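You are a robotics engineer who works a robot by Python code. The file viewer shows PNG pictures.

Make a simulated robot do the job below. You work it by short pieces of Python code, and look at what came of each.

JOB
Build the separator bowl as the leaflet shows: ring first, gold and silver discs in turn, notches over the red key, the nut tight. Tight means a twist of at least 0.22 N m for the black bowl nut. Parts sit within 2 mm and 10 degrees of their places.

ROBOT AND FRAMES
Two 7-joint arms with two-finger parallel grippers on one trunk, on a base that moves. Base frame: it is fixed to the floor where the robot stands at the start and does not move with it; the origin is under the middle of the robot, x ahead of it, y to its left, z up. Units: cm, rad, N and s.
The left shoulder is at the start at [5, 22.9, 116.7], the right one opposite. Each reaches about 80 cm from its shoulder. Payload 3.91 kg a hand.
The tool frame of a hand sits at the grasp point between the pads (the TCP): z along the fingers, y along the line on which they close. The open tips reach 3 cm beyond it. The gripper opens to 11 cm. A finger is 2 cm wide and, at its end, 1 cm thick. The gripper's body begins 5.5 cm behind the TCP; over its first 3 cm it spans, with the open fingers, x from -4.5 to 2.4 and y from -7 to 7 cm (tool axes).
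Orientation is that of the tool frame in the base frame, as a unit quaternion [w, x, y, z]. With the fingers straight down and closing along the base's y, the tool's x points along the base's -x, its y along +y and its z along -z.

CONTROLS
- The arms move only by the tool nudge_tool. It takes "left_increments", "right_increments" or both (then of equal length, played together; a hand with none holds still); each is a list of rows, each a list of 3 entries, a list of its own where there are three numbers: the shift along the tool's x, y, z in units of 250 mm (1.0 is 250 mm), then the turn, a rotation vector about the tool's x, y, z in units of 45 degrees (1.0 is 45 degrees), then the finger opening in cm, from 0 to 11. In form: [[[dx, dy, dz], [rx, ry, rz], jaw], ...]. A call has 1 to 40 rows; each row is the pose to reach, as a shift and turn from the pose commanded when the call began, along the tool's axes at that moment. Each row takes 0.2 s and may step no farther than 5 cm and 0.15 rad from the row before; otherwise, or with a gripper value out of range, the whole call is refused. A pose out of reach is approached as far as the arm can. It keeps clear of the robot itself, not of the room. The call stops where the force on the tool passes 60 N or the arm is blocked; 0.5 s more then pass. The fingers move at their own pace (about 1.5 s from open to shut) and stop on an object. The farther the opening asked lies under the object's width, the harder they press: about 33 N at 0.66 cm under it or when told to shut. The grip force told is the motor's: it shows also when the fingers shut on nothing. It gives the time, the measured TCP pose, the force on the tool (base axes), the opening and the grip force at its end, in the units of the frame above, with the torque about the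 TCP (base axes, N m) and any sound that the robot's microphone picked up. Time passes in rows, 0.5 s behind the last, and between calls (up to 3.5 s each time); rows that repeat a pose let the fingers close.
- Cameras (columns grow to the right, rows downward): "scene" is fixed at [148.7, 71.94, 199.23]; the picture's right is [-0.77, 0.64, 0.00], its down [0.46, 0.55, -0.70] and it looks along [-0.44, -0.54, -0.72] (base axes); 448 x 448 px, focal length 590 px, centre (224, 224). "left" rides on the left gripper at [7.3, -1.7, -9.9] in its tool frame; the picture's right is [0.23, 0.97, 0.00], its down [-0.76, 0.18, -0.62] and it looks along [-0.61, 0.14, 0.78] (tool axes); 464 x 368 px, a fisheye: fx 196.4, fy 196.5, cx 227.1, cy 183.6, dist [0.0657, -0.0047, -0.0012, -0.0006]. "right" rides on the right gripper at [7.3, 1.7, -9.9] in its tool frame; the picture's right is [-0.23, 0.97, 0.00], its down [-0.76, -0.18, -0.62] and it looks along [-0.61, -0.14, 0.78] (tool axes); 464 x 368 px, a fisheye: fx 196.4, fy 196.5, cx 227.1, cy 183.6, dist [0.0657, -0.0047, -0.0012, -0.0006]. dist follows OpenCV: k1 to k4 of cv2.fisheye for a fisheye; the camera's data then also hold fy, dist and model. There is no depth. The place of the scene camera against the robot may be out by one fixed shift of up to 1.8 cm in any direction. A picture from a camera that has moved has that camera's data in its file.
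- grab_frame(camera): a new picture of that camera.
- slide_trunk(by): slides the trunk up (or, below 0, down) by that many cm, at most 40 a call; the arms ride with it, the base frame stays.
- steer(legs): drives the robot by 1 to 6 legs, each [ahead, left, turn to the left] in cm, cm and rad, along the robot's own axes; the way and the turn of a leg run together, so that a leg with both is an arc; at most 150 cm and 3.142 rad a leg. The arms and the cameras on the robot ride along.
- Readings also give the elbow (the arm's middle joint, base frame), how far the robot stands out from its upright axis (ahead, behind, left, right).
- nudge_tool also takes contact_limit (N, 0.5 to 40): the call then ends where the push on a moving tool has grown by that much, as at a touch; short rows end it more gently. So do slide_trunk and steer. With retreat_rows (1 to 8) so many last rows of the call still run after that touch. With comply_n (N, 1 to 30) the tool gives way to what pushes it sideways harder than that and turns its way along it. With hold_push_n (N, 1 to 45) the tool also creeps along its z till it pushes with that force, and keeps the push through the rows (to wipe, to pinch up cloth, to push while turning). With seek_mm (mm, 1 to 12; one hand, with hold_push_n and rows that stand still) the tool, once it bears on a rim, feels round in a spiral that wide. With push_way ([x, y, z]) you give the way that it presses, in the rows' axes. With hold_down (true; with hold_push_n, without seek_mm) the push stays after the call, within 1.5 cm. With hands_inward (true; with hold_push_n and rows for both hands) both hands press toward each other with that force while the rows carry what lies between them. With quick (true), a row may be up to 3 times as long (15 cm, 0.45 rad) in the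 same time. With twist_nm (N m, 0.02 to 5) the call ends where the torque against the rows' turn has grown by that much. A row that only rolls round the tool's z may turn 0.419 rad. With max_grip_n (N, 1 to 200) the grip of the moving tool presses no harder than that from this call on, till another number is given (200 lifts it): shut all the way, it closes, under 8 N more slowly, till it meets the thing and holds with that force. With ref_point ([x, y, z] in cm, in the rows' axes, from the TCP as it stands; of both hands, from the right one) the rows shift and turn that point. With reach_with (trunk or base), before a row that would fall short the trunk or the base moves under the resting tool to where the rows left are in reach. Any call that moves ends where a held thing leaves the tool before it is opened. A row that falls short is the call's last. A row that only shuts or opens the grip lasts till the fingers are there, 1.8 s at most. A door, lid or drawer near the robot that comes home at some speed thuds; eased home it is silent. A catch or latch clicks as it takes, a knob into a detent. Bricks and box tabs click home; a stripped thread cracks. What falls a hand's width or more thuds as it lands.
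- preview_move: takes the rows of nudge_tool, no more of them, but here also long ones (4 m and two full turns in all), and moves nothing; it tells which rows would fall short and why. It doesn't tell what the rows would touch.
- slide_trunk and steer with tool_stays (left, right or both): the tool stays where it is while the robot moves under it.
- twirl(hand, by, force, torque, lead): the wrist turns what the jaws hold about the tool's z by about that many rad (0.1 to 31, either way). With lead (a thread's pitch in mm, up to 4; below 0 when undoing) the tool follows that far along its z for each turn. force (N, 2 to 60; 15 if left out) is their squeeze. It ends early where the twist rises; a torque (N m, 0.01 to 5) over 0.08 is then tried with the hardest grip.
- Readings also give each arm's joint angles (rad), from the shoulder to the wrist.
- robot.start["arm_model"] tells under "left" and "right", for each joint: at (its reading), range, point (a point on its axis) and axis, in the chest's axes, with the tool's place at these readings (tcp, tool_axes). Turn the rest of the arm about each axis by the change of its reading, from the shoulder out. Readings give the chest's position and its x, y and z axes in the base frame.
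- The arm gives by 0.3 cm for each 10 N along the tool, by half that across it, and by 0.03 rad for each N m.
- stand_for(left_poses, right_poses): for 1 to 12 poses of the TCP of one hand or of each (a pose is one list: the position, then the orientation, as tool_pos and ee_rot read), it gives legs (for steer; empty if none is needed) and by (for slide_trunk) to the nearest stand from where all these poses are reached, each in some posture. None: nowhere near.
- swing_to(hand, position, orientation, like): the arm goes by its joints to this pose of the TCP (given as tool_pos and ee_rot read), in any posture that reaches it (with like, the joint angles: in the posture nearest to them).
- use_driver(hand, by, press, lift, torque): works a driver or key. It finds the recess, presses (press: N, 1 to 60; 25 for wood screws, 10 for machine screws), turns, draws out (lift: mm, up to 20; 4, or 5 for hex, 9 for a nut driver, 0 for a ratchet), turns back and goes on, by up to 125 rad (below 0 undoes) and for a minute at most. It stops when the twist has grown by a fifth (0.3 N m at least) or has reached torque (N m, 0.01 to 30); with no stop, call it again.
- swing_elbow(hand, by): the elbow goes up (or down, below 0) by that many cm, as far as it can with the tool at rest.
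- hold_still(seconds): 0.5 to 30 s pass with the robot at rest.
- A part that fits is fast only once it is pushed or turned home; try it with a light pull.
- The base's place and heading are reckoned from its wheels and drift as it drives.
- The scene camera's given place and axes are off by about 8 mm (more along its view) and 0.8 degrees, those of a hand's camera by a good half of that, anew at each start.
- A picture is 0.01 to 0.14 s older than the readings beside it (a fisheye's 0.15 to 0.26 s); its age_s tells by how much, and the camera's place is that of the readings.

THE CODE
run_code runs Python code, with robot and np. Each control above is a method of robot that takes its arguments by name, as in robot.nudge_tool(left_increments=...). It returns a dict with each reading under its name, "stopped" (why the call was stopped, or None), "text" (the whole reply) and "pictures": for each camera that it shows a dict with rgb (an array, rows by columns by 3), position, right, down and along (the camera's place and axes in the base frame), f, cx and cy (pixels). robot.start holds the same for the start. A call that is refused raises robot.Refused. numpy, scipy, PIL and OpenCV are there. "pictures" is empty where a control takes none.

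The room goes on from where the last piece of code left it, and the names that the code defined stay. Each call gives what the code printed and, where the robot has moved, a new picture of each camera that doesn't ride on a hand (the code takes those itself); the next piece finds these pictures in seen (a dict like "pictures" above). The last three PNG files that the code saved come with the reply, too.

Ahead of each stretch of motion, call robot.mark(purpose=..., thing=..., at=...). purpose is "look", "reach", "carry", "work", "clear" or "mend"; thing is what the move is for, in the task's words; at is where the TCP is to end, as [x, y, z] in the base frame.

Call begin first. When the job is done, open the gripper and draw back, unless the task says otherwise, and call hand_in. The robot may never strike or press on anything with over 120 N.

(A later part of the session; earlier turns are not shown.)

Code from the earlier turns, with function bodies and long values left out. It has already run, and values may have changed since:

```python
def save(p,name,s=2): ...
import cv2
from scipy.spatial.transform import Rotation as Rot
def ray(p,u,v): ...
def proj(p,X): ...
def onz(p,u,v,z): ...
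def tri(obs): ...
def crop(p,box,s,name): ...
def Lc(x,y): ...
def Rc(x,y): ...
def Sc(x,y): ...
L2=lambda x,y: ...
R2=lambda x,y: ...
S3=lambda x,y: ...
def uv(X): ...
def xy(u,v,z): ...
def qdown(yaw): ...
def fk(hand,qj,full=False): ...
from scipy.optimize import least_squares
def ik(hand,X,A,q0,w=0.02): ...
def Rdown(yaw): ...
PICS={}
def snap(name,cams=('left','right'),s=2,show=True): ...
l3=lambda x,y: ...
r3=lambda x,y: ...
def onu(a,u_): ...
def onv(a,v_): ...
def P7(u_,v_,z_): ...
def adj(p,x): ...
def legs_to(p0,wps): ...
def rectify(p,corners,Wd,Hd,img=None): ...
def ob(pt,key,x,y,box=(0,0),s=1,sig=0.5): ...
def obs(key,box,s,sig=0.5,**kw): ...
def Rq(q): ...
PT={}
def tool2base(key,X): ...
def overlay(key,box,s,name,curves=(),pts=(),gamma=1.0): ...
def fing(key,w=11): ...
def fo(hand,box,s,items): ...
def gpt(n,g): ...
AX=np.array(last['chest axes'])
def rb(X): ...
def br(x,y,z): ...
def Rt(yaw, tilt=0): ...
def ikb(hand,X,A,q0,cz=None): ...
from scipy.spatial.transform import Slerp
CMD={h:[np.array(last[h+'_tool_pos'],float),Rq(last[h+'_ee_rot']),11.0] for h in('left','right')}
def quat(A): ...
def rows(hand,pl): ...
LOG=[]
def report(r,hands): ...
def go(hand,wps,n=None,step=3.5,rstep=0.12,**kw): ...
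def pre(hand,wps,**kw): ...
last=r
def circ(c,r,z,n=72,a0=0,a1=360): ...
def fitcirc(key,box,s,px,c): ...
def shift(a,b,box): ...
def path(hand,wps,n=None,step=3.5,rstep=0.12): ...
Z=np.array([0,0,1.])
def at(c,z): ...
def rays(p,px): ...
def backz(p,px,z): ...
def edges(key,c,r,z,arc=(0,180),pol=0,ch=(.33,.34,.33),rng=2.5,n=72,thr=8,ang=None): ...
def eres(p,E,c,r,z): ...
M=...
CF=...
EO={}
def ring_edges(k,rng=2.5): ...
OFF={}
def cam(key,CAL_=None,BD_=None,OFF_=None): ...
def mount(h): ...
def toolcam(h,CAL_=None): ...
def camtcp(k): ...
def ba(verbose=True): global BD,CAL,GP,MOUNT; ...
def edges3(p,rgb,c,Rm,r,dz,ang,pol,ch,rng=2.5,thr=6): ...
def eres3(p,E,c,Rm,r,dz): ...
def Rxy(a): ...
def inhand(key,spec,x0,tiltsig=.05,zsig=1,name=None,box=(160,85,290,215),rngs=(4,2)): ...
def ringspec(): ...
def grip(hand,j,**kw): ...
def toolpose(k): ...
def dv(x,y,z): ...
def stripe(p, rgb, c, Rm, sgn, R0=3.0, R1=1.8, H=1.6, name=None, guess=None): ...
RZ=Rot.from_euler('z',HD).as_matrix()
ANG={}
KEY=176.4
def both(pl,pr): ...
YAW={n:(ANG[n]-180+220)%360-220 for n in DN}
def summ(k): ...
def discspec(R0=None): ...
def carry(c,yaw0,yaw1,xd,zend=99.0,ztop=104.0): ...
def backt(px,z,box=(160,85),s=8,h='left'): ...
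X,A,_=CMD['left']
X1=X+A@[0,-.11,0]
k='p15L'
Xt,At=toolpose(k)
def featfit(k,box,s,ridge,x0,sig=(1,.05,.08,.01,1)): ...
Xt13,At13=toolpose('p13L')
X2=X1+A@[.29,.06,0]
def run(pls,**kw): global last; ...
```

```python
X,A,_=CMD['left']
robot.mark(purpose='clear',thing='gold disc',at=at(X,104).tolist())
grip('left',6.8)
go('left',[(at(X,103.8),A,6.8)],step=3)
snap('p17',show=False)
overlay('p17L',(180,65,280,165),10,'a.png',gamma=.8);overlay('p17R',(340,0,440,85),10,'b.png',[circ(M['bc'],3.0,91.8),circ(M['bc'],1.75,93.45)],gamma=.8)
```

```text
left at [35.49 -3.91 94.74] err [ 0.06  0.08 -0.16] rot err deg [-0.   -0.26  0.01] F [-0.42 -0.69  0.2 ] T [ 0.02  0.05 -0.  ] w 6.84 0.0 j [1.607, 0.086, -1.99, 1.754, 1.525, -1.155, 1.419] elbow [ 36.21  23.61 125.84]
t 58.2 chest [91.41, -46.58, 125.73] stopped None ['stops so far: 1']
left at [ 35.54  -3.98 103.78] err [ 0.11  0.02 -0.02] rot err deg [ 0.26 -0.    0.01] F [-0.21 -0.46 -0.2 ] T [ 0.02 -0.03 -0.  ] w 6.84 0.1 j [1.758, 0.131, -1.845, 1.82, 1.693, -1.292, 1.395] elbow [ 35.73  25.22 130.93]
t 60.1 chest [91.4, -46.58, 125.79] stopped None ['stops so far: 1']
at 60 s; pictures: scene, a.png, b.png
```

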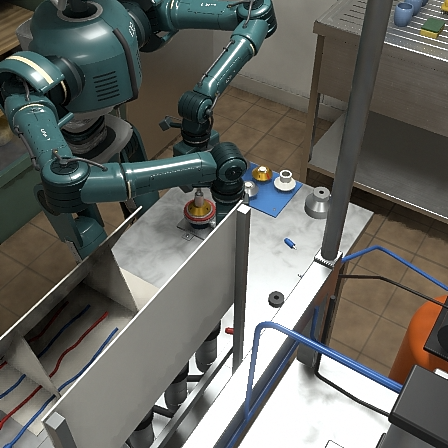

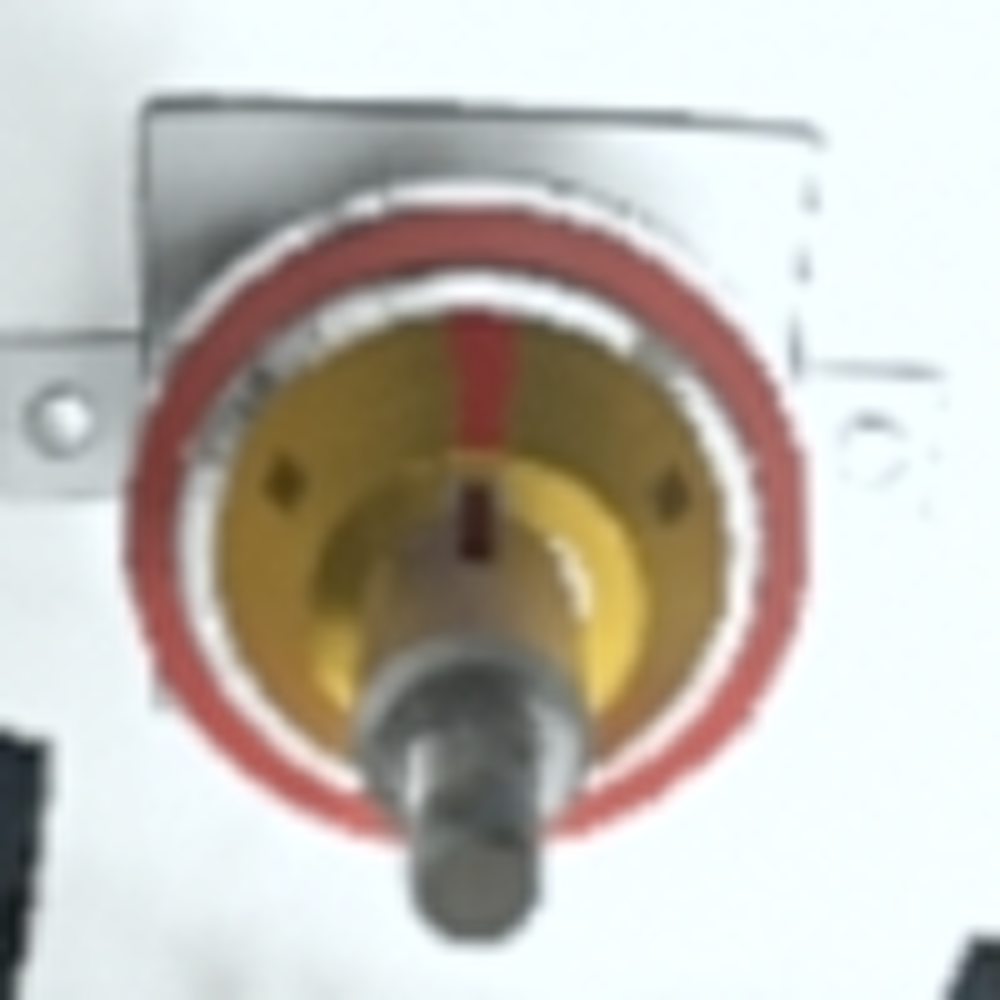

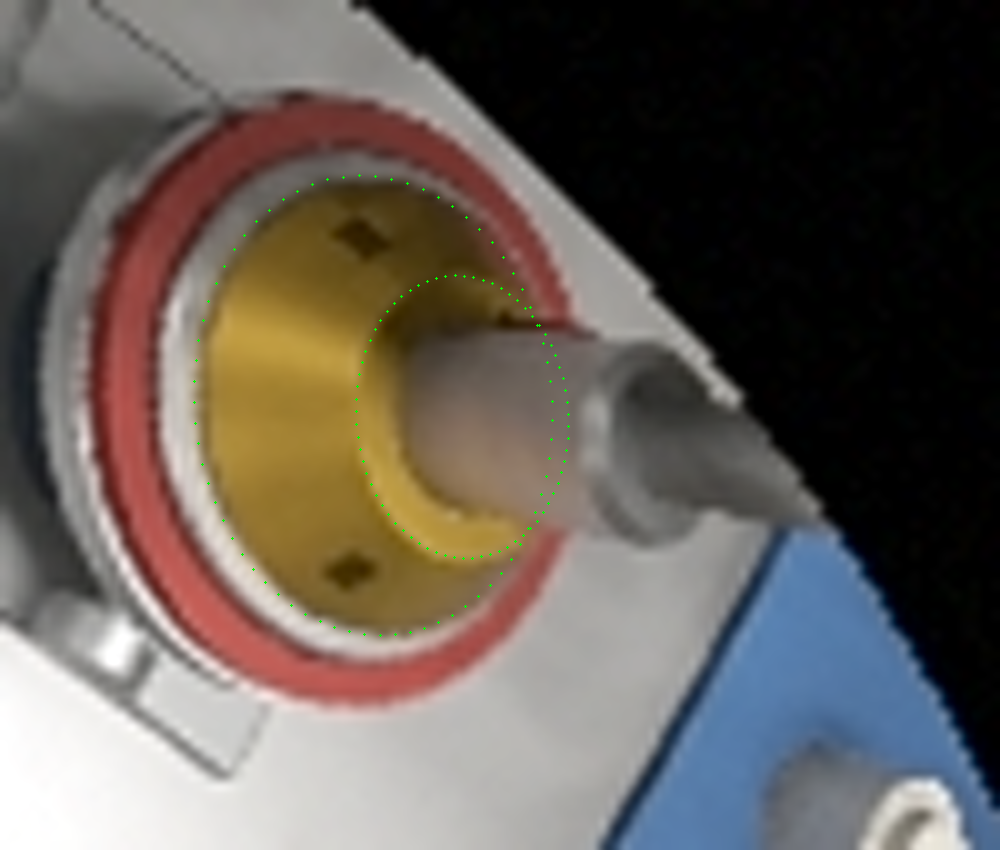

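```python
k='p16L'
obs(k,(160,85),8,tab1=(96,370),tab2=(996,403),plC=(175,22),plA=(955,55))
EO[k,'rsN']=edges(k,*CF['rsN'](M),arc=(0,60),pol=-1,ch=(1,-.6,-.4),rng=2.5,thr=3,n=48)
k='p17L'
obs(k,(180,65),10,tab1=(62,420),tab2=(872,450),sp=(476,888),plC=(148,107),plA=(822,135))
EO[k,'rsN']=edges(k,*CF['rsN'](M),arc=(0,70),pol=-1,ch=(1,-.6,-.4),rng=2.5,thr=3,n=48)
ba(False);summ('p16L')
for k,z in(('p14L',98.3),('p15L',97.2),('p16L',94.1)):
    Xt,At=toolpose(k);print(k,'tool',rb(Xt),'spindle in tool',At.T@(at(M['bc'],z)-Xt))
def track(k,ref,n,rad=1.3,search=4):
    X=PT[n] if isinstance(n,str) else n; p,q=cam(k),cam(ref); m=proj(p,X)[0]
    if not(12<m[0]<452 and 12<m[1]<356): return None
    h=int(np.clip(rad*196/np.linalg.norm(X-p['position']),5,14)); c0=m.round().astype(int)
    if c0.min()<h+search+1: return None
    g=np.stack(np.meshgrid(np.arange(-h,h+1),np.arange(-h,h+1)),-1).reshape(-1,2)+c0
    mm=proj(q,backz(p,g,X[2])).reshape(2*h+1,2*h+1,2).astype(np.float32)
    gr=lambda a:cv2.GaussianBlur(a.astype(np.float32).mean(2),(0,0),.6)
    T=cv2.remap(gr(PICS[ref]['rgb']),mm[...,0],mm[...,1],cv2.INTER_CUBIC)
    I=gr(PICS[k]['rgb'])[c0[1]-h-search:c0[1]+h+search+1,c0[0]-h-search:c0[0]+h+search+1]
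    C_=cv2.matchTemplate(I,T,cv2.TM_CCOEFF_NORMED); j,i=np.unravel_index(C_.argmax(),C_.shape)
    if C_.max()<.7 or min(i,j)==0 or max(i,j)>=2*search: return None
    sub=lambda a,b_,c_:.5*(a-c_)/(a-2*b_+c_)
    return m+[i-search+sub(*C_[j,i-1:i+2]),j-search+sub(*C_[j-1:j+2,i])]
def locate(k,refs,manual={},edg=[]):
    OFF[k]=np.r_[(PICS[k]['tcp']-camtcp(k)[0])/2,0,0,0]; mu=OFF[k].copy()
    o=[(n,track(k,ref,n)) for ref,ns in refs.items() for n in ns]; o=[(n,m) for n,m in o if m is not None]+list(manual.items())
    Es=[(edges(k,*CF[n](M),**kw),n) for n,kw in edg]
    def f(v):
        p=cam(k,OFF_={k:v}); res=[(v-mu)/[.07,.07,.12,.002,.002,.002]]
        if o: res.append(((proj(p,[PT[n] for n,_ in o])-[m for _,m in o])/.35).ravel())
        res+=[eres(p,E,*CF[n](M))/.8 for E,n in Es if len(E)]
        return np.concatenate(res)
    s=least_squares(f,mu,loss='soft_l1',x_scale=[.1,.1,.1,.002,.002,.002]);OFF[k]=s.x
    Xt,At=toolpose(k); h=PICS[k]['cam']
    print(k,'used',[n for n,_ in o],'res',(s.fun[6:6+2*len(o)]*.35).round(1),'tool',rb(Xt),'tool-cmd',AX@(Xt-CMD[h][0]))
    return Xt,At
PSI=11.0
n='S3'; c=M['c'+n]; yaw=YAW[n]-PSI
robot.mark(purpose='reach',thing='silver disc',at=at(c,90.3).tolist())
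X=CMD['left'][0]; d=c-X[:2]; d/=np.linalg.norm(d)
w=[(at(X[:2]+d*6.5,103.3),Rt(-14.6*.6+yaw*.4),6.8),(at(c,95.0)+dv(-.03,-.12,0),Rt(yaw),6.8),(at(c,93.6)+dv(-.03,-.12,0),Rt(yaw),6.8)]
pre('left',w,step=2.8);go('left',w,step=2.8)
snap('p18',('left',),s=3)
k='p18L'
RIM=dict(arc=(0,130),pol=-1,ch=(1,0,-.55),rng=3,n=36,thr=3)
Xt,At=locate(k,{'p14L':['mcC','ms2','pG2'],'p11L':['tab2','ms1','mcA']})
overlay(k,(160,85,290,215),8,'a.png',[circ(*CF[a+n](M)) for a in('rim','top')])
```

```text
[-0.257 -0.245 -0.001  0.002  0.003  0.002] [ 0.053  0.079 -0.155 -0.006  0.012 -0.002] OFF [-0.085  0.053  0.017  0.     0.     0.   ] bowl [35.711 -4.002 -0.005] [ 2.94 87.92] [ 1.79  89.611] [ 2.827 91.755] [ 1.703 93.204]
p14L tool [35.81 -3.86 98.98] spindle in tool [ 0.05 -0.15  0.68]
p15L tool [35.84 -4.07 97.92] spindle in tool [0.13 0.05 0.72]
p16L tool [35.57 -3.9  94.79] spindle in tool [-0.18 -0.05  0.7 ]
preview every row is in reach
left at [41.24 12.22 93.46] err [-0.09  0.03 -0.13] rot err deg [0.   0.   0.21] F [ 0.88  0.48 -0.2 ] T [-0.02  0.01 -0.01] w 6.84 0.1 j [1.609, 0.555, -2.056, 1.85, 1.468, -1.117, 1.29] elbow [ 32.71  37.61 125.66]
t 62.6 chest [91.4, -46.58, 125.79] stopped None ['stops so far: 1']
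p18L used ['tab2', 'ms1'] res [-0.1  0.1  0.3 -0. ] tool [41.28 12.27 93.55] tool-cmd [-0.06  0.09 -0.05]
at 63 s; pictures: scene, p18L.png, a.png
```

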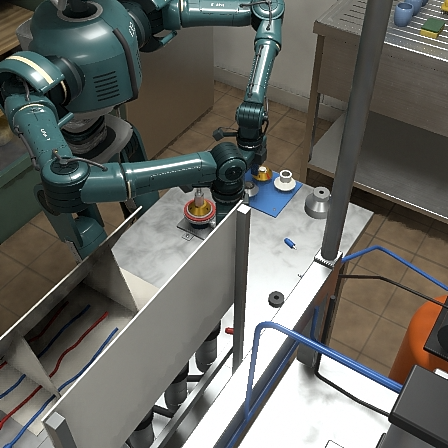

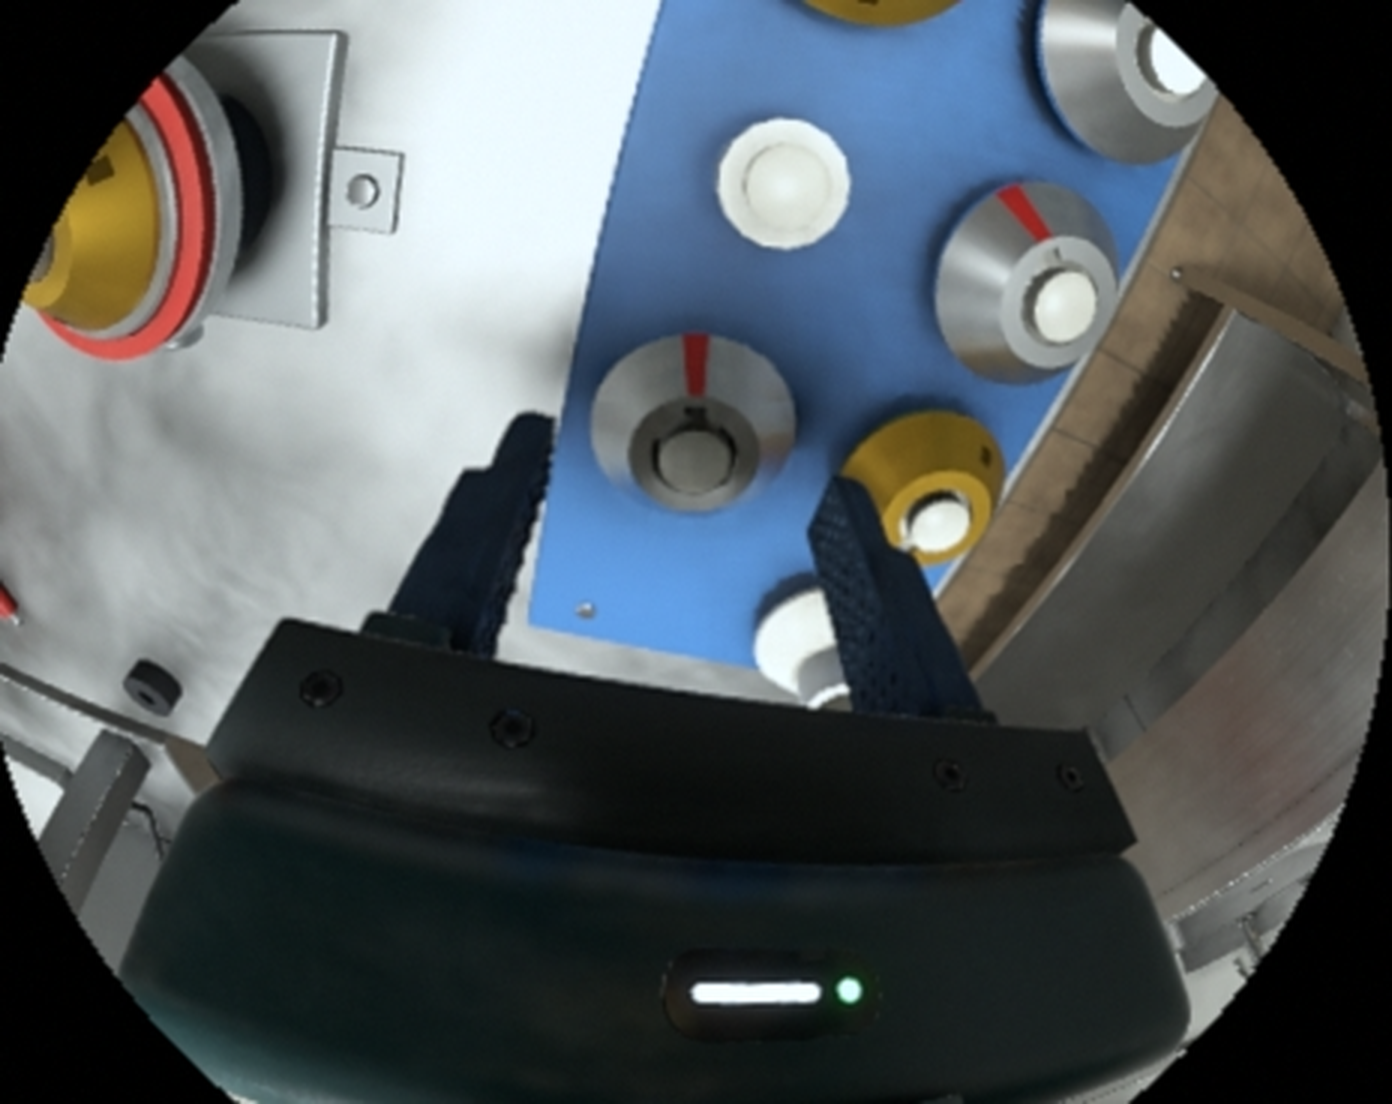

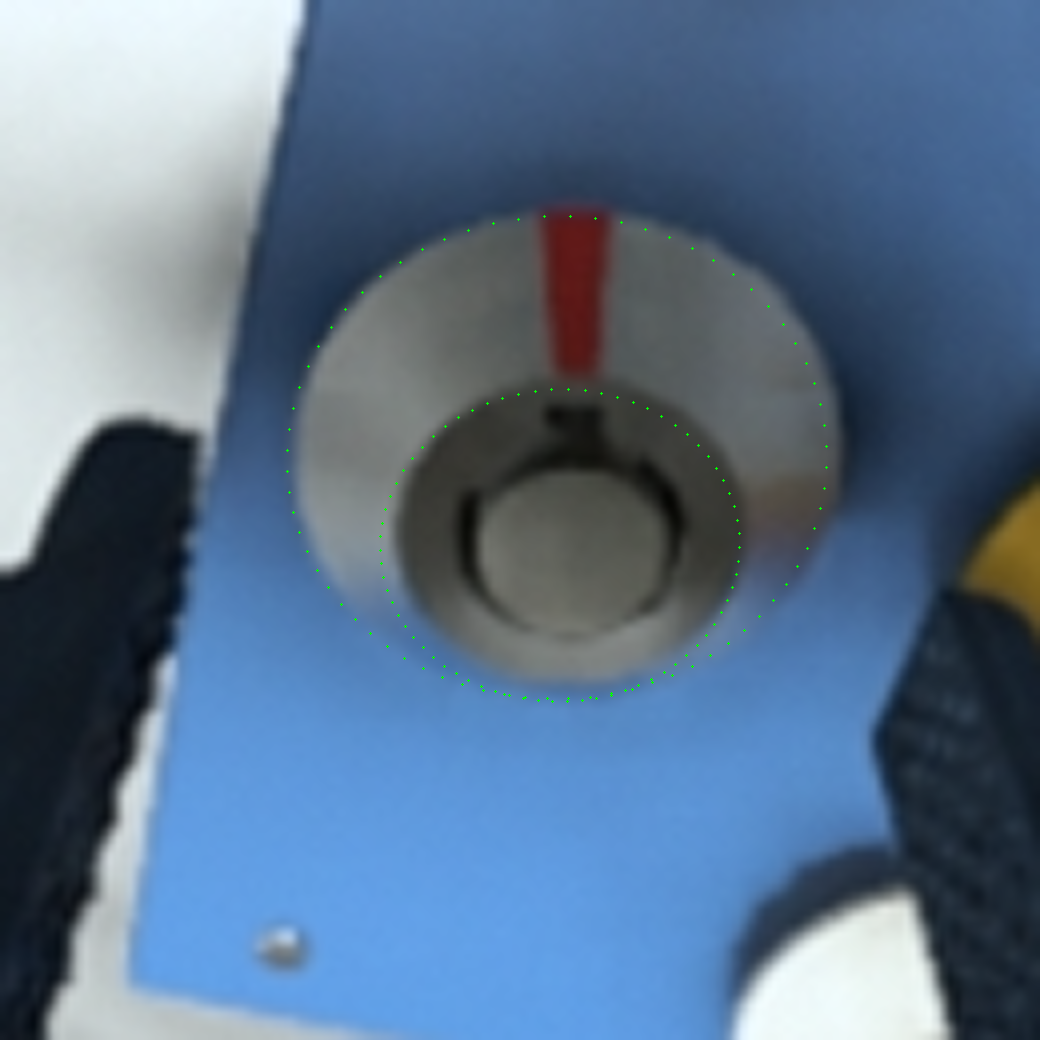

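```python
k='p18L'
obs(k,(0,0),3,tab2=(362,191),plA=(335,32),plB=(318,326),nut=(150,695),pG2=(783,185),pS2=(1066,306));obs(k,(160,85),8,ms1=(283,948),mcA=(131,986),pS3=(573,551))
for kk in list(EO):
    if kk[1].startswith('top'): del EO[kk]
M['dtop']=np.array([1.76,89.42])
for n_ in('S3','S2'):
    EO[k,'rim'+n_]=edges(k,*CF['rim'+n_](M),arc=(0,100),pol=-1,ch=(1,0,-.3),rng=3,n=36,thr=3)
EO[k,'topS3']=edges(k,*CF['topS3'](M),pol=1,rng=2.5,n=30,thr=3,ch=(0,.3,.7))
EO['p11L','topG2']=edges('p11L',*CF['topG2'](M),pol=0,rng=1.5,n=24,thr=3)
EO['p13L','topG1']=edges('p13L',*CF['topG1'](M),pol=0,rng=2,n=24,thr=3)
ba(False);summ(k)
Xt,At=toolpose(k);print('tool',rb(Xt),'disc',rb(at(M['cS3'],0)))
H=M['dtop'][1]-M['rim'][1]
print(stripe(cam(k),PICS[k]['rgb'],at(M['cS3'],M['rim'][1]),RZ,1,2.95,1.76,H,guess=ANG['S3']))
overlay(k,(160,85,290,215),8,'a.png',[circ(*CF[a+n](M)) for a in('rim','top')])
def pick(n,k,thing):
    Xt,At=toolpose(k); X,A,j=CMD['left']; d=M['c'+n]-(Xt+At@[0,0,2.4])[:2]
    X1=at(X[:2]+d,M['rim'][1]+2.45)
    r=go('left',[(X1+1.8*Z,A,j),(X1,A,j)],n=7,contact_limit=5)
    assert not r['stopped']
    r=grip('left',0,max_grip_n=20); assert 5.6<r['left_width']<6.05
pick('S3',k,'silver disc')
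snap('p19',('left',),show=False)
def dfit(k,z0,name=None):
    R0,R1=M['rim'][0],M['dtop'][0]
    sp=[(R0,0,np.r_[-70:50:6],-1,(1,0,-.3)),(R1,-H,np.r_[-180:180:8],0,(.4,.3,.3))]
    x=inhand(k,sp,[0,0,z0,0,0],tiltsig=.003,zsig=.05,name=name,rngs=(3,1.5))
    a=stripe(toolcam('left'),PICS[k]['rgb'],x[:3],Rxy(x[3:]),-1,R0,R1,H,guess=-10);print('stripe',a)
    return x,a[0]
print(dfit('p13L',2.28))
x,sa=dfit('p19L',last['left_tool_pos'][2]-M['rim'][1],'b.png')
```

```text
[-0.264 -0.241  0.001  0.002  0.003  0.002] [ 0.055  0.082 -0.154 -0.006  0.012 -0.003] OFF [-0.017  0.073  0.057  0.001  0.     0.   ] bowl [35.705 -4.006 -0.005] [ 2.951 87.881] [ 1.768 89.443] [ 2.827 91.743] [ 1.703 93.195]
tool [41.28 12.24 93.54] disc [41.29 12.37 -0.01]
(np.float64(-168.828519986064), np.float32(12.52383), np.float64(0.8444917263753553))
left at [41.49 12.55 90.12] err [ 0.13  0.24 -0.2 ] rot err deg [0.1  0.06 0.21] F [-0.23  0.21  0.2 ] T [ 0.01 -0.03 -0.  ] w 6.84 0.1 j [1.553, 0.531, -2.096, 1.794, 1.421, -1.058, 1.286] elbow [ 32.78  37.17 124.19]
t 64.6 chest [91.41, -46.58, 125.79] stopped None ['stops so far: 1']
left at [41.5  12.55 90.13] err [ 0.14  0.24 -0.19] rot err deg [0.   0.   0.21] F [-0.14  0.17 -0.9 ] T [-0.   -0.01  0.  ] w 5.82 19.4 j [1.552, 0.531, -2.094, 1.794, 1.421, -1.058, 1.286] elbow [ 32.78  37.17 124.19]
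t 65.5 chest [91.41, -46.58, 125.79] stopped None ['stops so far: 1']
p13L in hand [-0.03 -0.05  2.27] tilt deg [0.06 0.47] med res px 0.16 [20, 29]
stripe (np.float64(-10.554100177435316), np.float32(12.686375), np.float64(0.89206160965353))
(array([-0.03, -0.05,  2.27,  0.  ,  0.01]), np.float64(-10.554100177435316))
p19L in hand [ 0.11 -0.04  2.23] tilt deg [0.01 0.  ] med res px 0.11 [20, 40]
stripe (np.float64(-12.208997279172422), np.float32(12.83958), np.float64(0.8848743575295337))
at 66 s; pictures: scene, a.png, b.png
```

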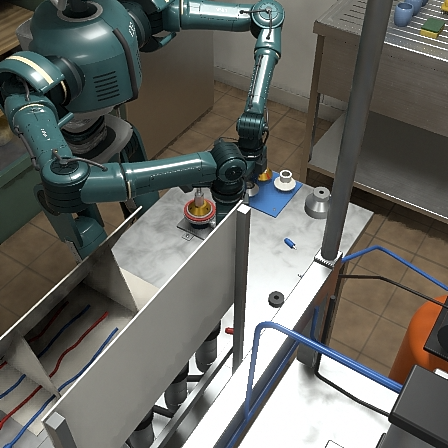

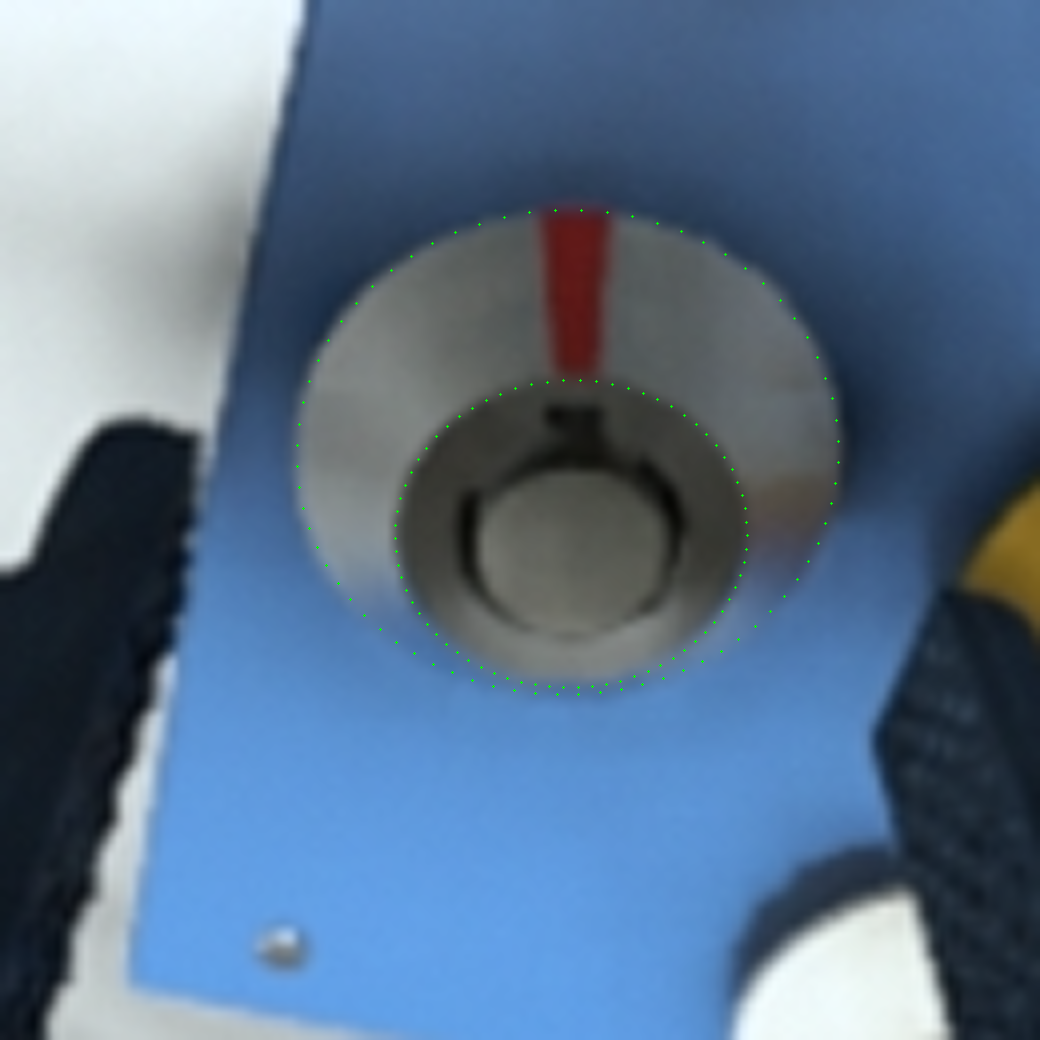

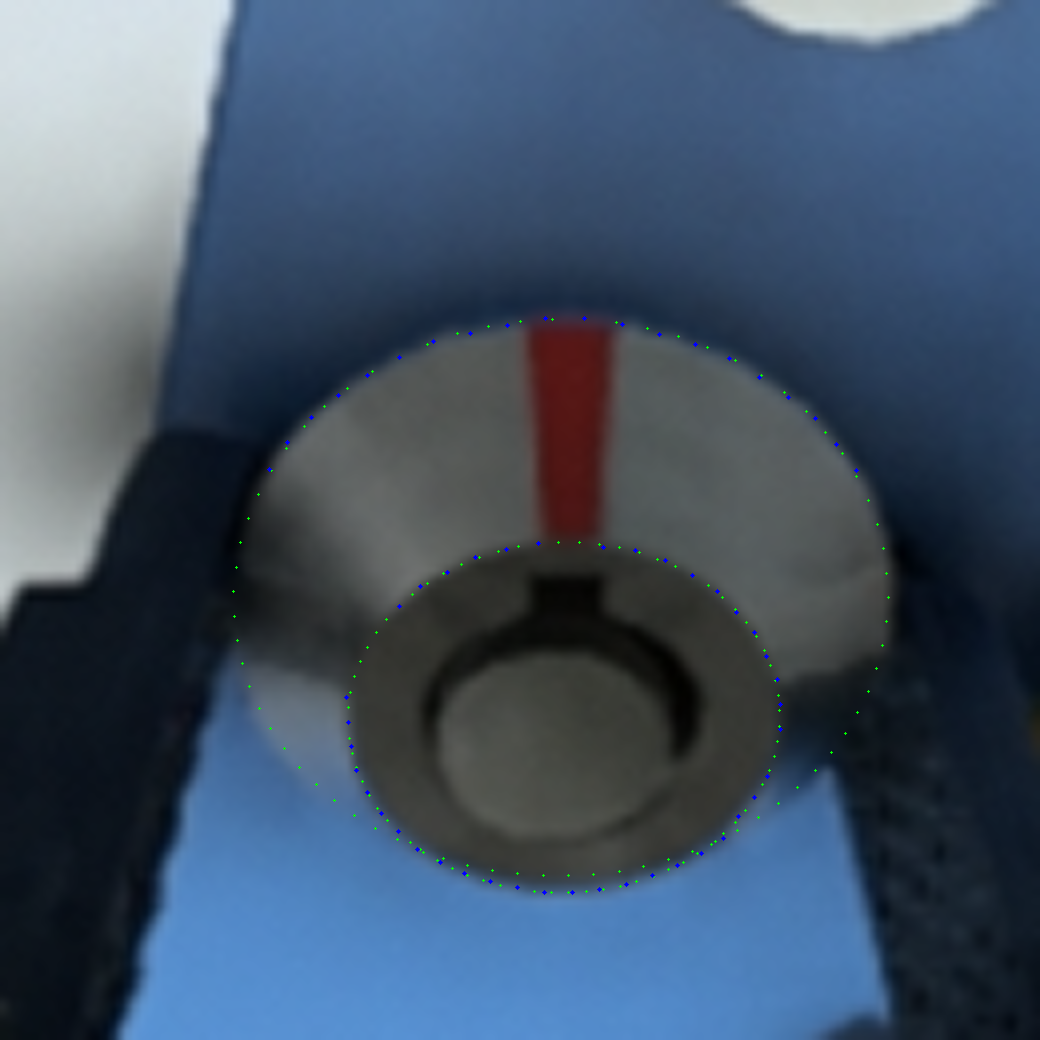

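```python
BIAS=dv(-.12,-.09,0)
REFS={'p14L':['tab1','tab2','plC','plA','mcC','ms1','ms2','tray']}
EDG=[('rsN',dict(arc=(0,70),pol=-1,ch=(1,-.6,-.4),rng=2.5,thr=3,n=48))]
def tobowl(tag,yaw,x,sa,thing):
    robot.mark(purpose='carry',thing=thing,at=at(M['bc'],95).tolist())
    w=carry(None,yaw,KEY-180+sa,x,zend=98.9)
    pl=path('left',w,step=2.5); t=robot.preview_move(left_increments=rows('left',pl))['text']; assert t.startswith('every'),t
    r=run({'left':pl}); assert not r['stopped']
    snap(tag,show=False); k=tag+'L'
    Xt,At=locate(k,REFS,edg=EDG)
    x2,sa2=dfit(k,x[2],'a.png')
    s_=At.T@(at(M['bc'],Xt[2]-.7)-Xt); ka=np.degrees(np.arctan2(*(At.T@RZ@[np.cos(np.radians(KEY)),np.sin(np.radians(KEY)),0])[1::-1]))
    print('spindle in tool',s_,'hole',x[:2],x2[:2],'key',ka,'notch',sa,sa2,'sp px',(proj(cam(k),PT['sp'])[0]+.5-[160,85])*8)
    return s_,x2
s_,x2=tobowl('p20',yaw,x,sa,'silver disc')
```

```text
left at [35.61 -3.96 98.73] err [-0.11  0.13 -0.17] rot err deg [ 0.1  -0.21  0.07] F [-0.36 -0.06 -0.7 ] T [-0.   -0.01  0.01] w 5.82 19.4 j [1.669, 0.105, -1.923, 1.784, 1.593, -1.22, 1.384] elbow [ 36.36  24.15 128.07]
t 69.1 chest [91.41, -46.58, 125.74] stopped None ['stops so far: 1']
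p20L used ['tab1', 'tab2', 'plC', 'plA', 'ms1'] res [-0.1  0.   0.1  0.  -0.   0.   0.1  0.2  2.4 -1.7] tool [35.72 -4.01 98.75] tool-cmd [-0.01  0.07 -0.15]
p20L in hand [ 0.14 -0.05  2.19] tilt deg [-0.    0.05] med res px 0.12 [4, 37]
stripe (np.float64(-11.91733677492175), np.float32(13.253361), np.float64(0.8846519236196887))
spindle in tool [-0.    0.01  0.7 ] hole [ 0.11 -0.04] [ 0.14 -0.05] key -12.042417033616982 notch -12.208997279172422 -11.91733677492175 sp px [571.15 857.26]
at 69 s; pictures: scene, a.png
```

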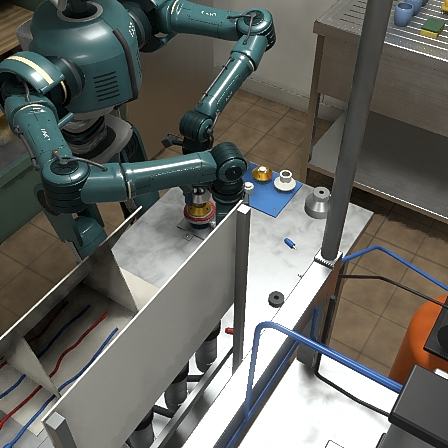

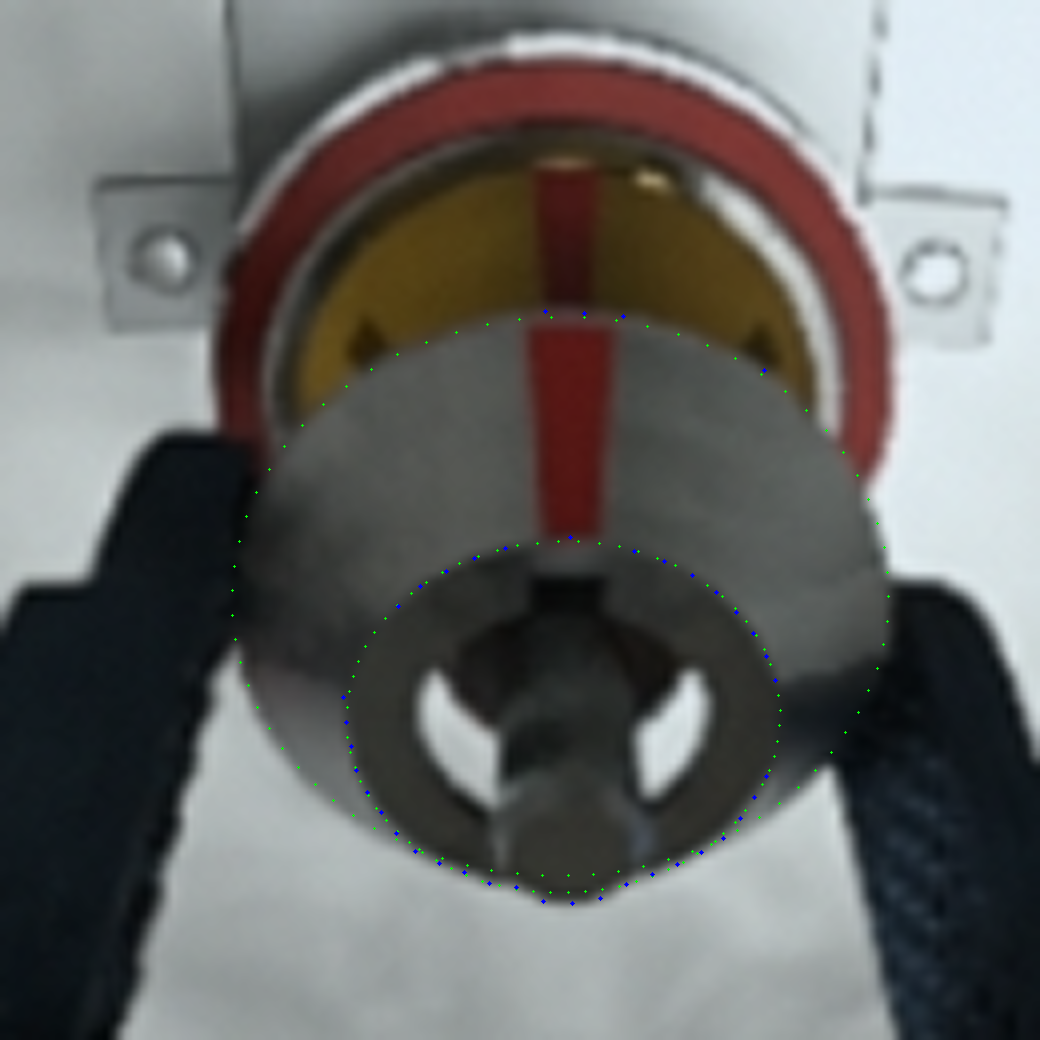

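```python
def lower(tag,d,zend):
    X,A,_=CMD['left']; X1=X+A@[d[0],d[1],0]
    r=go('left',[(at(X1,98.4),A,0),(at(X1,zend),A,0)],n=10,contact_limit=9)
    snap(tag,show=False)
    overlay(tag+'L',(160,85,290,235),7,'a.png',gamma=.6)
    return r
r=lower('p21',[-.06,.03],95.0)
```

```text
left at [35.87 -3.97 95.08] err [0.08 0.1  0.08] rot err deg [ 0.1  -0.21  0.07] F [-0.57  0.92  4.8 ] T [-0.02 -0.04  0.01] w 5.82 19.3 j [1.609, 0.084, -1.984, 1.744, 1.531, -1.162, 1.388] elbow [ 36.01  23.57 126.13]
t 71.4 chest [91.32, -46.55, 125.69] stopped None ['stops so far: 1']
at 71 s; pictures: scene, a.png
```

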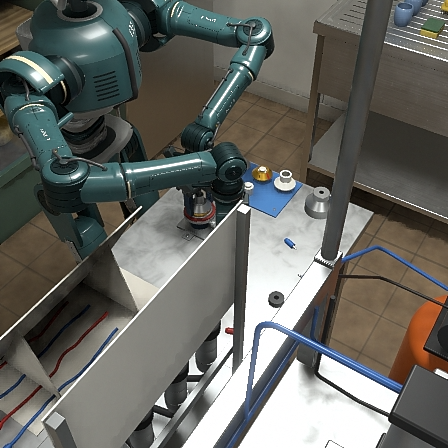

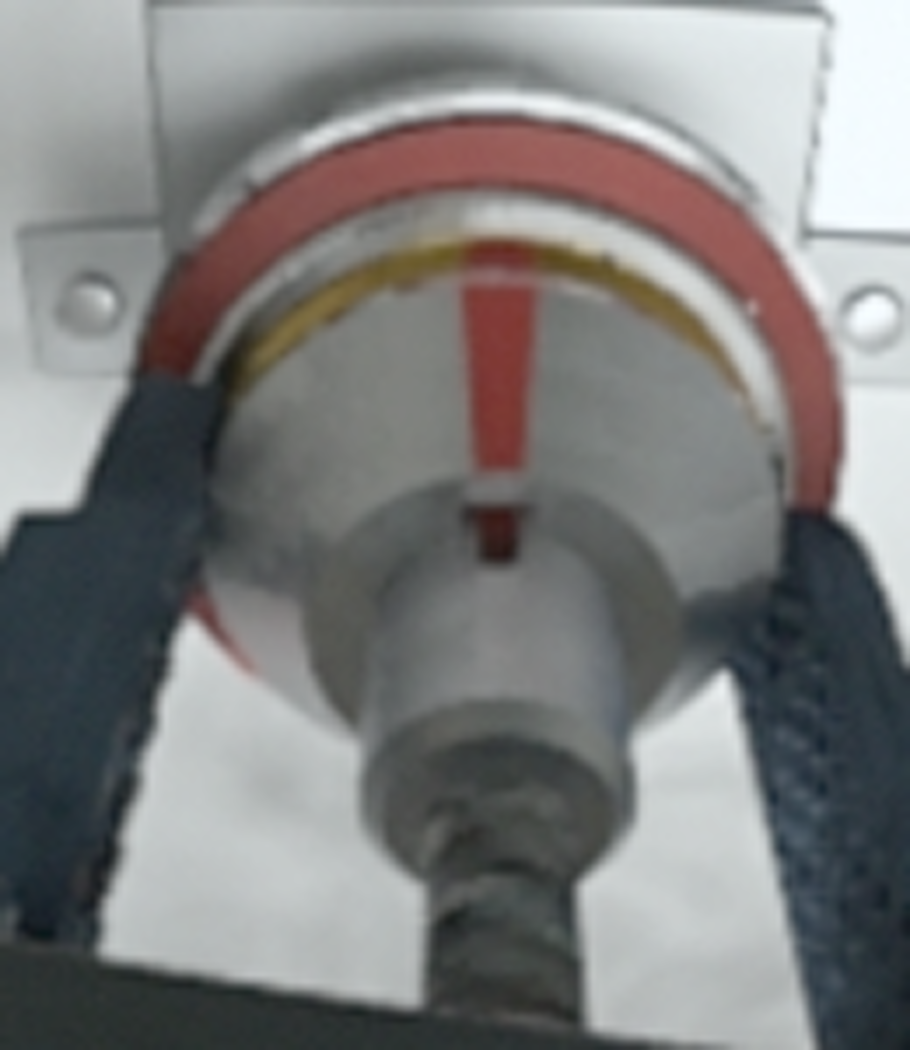

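```python
def nextdisc(tag,n,yaw0,yaw,thing0,thing,jaw=6.8):
    X,A,_=CMD['left']; c=M['c'+n]
    robot.mark(purpose='clear',thing=thing0,at=at(X,103.8).tolist())
    grip('left',jaw)
    robot.mark(purpose='reach',thing=thing,at=at(c,90.5).tolist())
    d=c-X[:2]; L_=np.linalg.norm(d); d/=L_; b_=dv(-.03,-.15,0); Y=lambda t:Rt(yaw0+(yaw-yaw0)*t)
    w=[(at(X,102.0),A,jaw),(at(X[:2]+d*1.2,103.7),Y(.1),jaw),(at(X[:2]+d*6.5,103.5),Y(.4),jaw),(at(c,95.2)+b_,Y(1),jaw),(at(c,93.7)+b_,Y(1),jaw)]
    pl=path('left',w,step=2.8); t=robot.preview_move(left_increments=rows('left',pl))['text']; assert t.startswith('every'),t
    r=run({'left':pl}); assert not r['stopped']
    snap(tag,show=False)
def stack(k,z0,name):
    locate(k,{'p11R':['tab1','plD','tray','nut','ms1']})
    p=cam(k);out=[]
    E=edges(k,M['bc'],1.768,z0,arc=(0,95),pol=0,rng=2,n=48,thr=2)
    s=least_squares(lambda v:eres(p,E,M['bc'],1.768,v[0])/.3,[z0],loss='cauchy');print('stack top',s.x,len(E),np.median(abs(s.fun))*.3)
    overlay(k,(340,0,440,85),10,name,[circ(M['bc'],2.95,s.x[0]-H),circ(M['bc'],1.768,s.x[0])],gamma=.8); return s.x[0]
def hover(k,n,name):
    Xt,At=locate(k,{'p11L':['tab2','ms1','ms2','mcC']})
    x=At.T@(at(M['c'+n],M['rim'][1])-Xt); print('expected',x)
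    R0,R1=M['rim'][0],M['dtop'][0]
    sp=[(R0,0,np.r_[-110:95:6],-1,(1,0,-.3)),(R1,-H,np.r_[-180:180:8],0,(.4,.3,.3))]
    x=inhand(k,sp,np.r_[x,0,0],tiltsig=.003,zsig=.05,name=name,rngs=(3,1.5))
    M['c'+n]=(Xt+At@x[:3])[:2]
    print('stripe',stripe(toolcam('left'),PICS[k]['rgb'],x[:3],Rxy(x[3:]),-1,R0,R1,H,guess=-10))
n='G1'; y0=KEY-180+sa; yaw=YAW[n]-PSI
nextdisc('p22',n,y0,yaw,'silver disc','gold disc')
stack('p17R',93.45,'b.png');stack('p22R',93.7,'b.png');hover('p22L',n,'a.png');save(PICS['p22L'],'c.png',2)
```

```text
left at [35.88 -3.98 95.09] err [0.09 0.09 0.09] rot err deg [ 0.1  -0.21  0.07] F [0.29 0.64 1.  ] T [-0.04 -0.    0.  ] w 6.85 0.0 j [1.609, 0.082, -1.983, 1.742, 1.532, -1.166, 1.384] elbow [ 36.05  23.43 126.06]
t 72.4 chest [91.32, -46.55, 125.68] stopped None ['stops so far: 1']
left at [26.89 13.23 93.57] err [ 0.06  0.12 -0.13] rot err deg [0.16 0.05 0.18] F [ 0.26  0.1  -0.  ] T [ 0.02  0.04 -0.01] w 6.85 0.0 j [1.642, 0.623, -2.204, 2.354, 1.171, -1.122, -0.335] elbow [ 31.34  39.43 126.24]
t 77.5 chest [91.32, -46.54, 125.66] stopped None ['stops so far: 1']
p17R used ['tab1', 'plD', 'tray', 'nut', 'ms1'] res [-0.   0.  -0.1  0.  -0.  -0.  -0.  -0.1  0.1  0.1] tool [ 51.98 -19.06 105.97] tool-cmd [-0.03 -0.07 -0.03]
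stack top [93.51] 24 0.2809956834827001
p22R used ['tab1', 'plD', 'tray', 'nut', 'ms1'] res [-0.   0.   0.   0.  -0.  -0.   0.  -0.1 -0.1 -0. ] tool [ 51.99 -19.06 105.94] tool-cmd [-0.02 -0.07 -0.06]
stack top [93.76] 25 0.3224499335752406
p22L used ['ms1', 'mcC'] res [-0.4 -0.2  0.8  0.6] tool [26.92 13.02 93.43] tool-cmd [ 0.08 -0.09 -0.27]
expected [ 0.17 -0.15  5.55]
p22L in hand [ 0.14 -0.06  5.62] tilt deg [-0.08 -1.29] med res px 0.18 [35, 39]
stripe (np.float64(-8.74929150124251), np.float32(13.42374), np.float64(0.820761003177458))
at 78 s; pictures: scene, b.png, a.png, c.png
```

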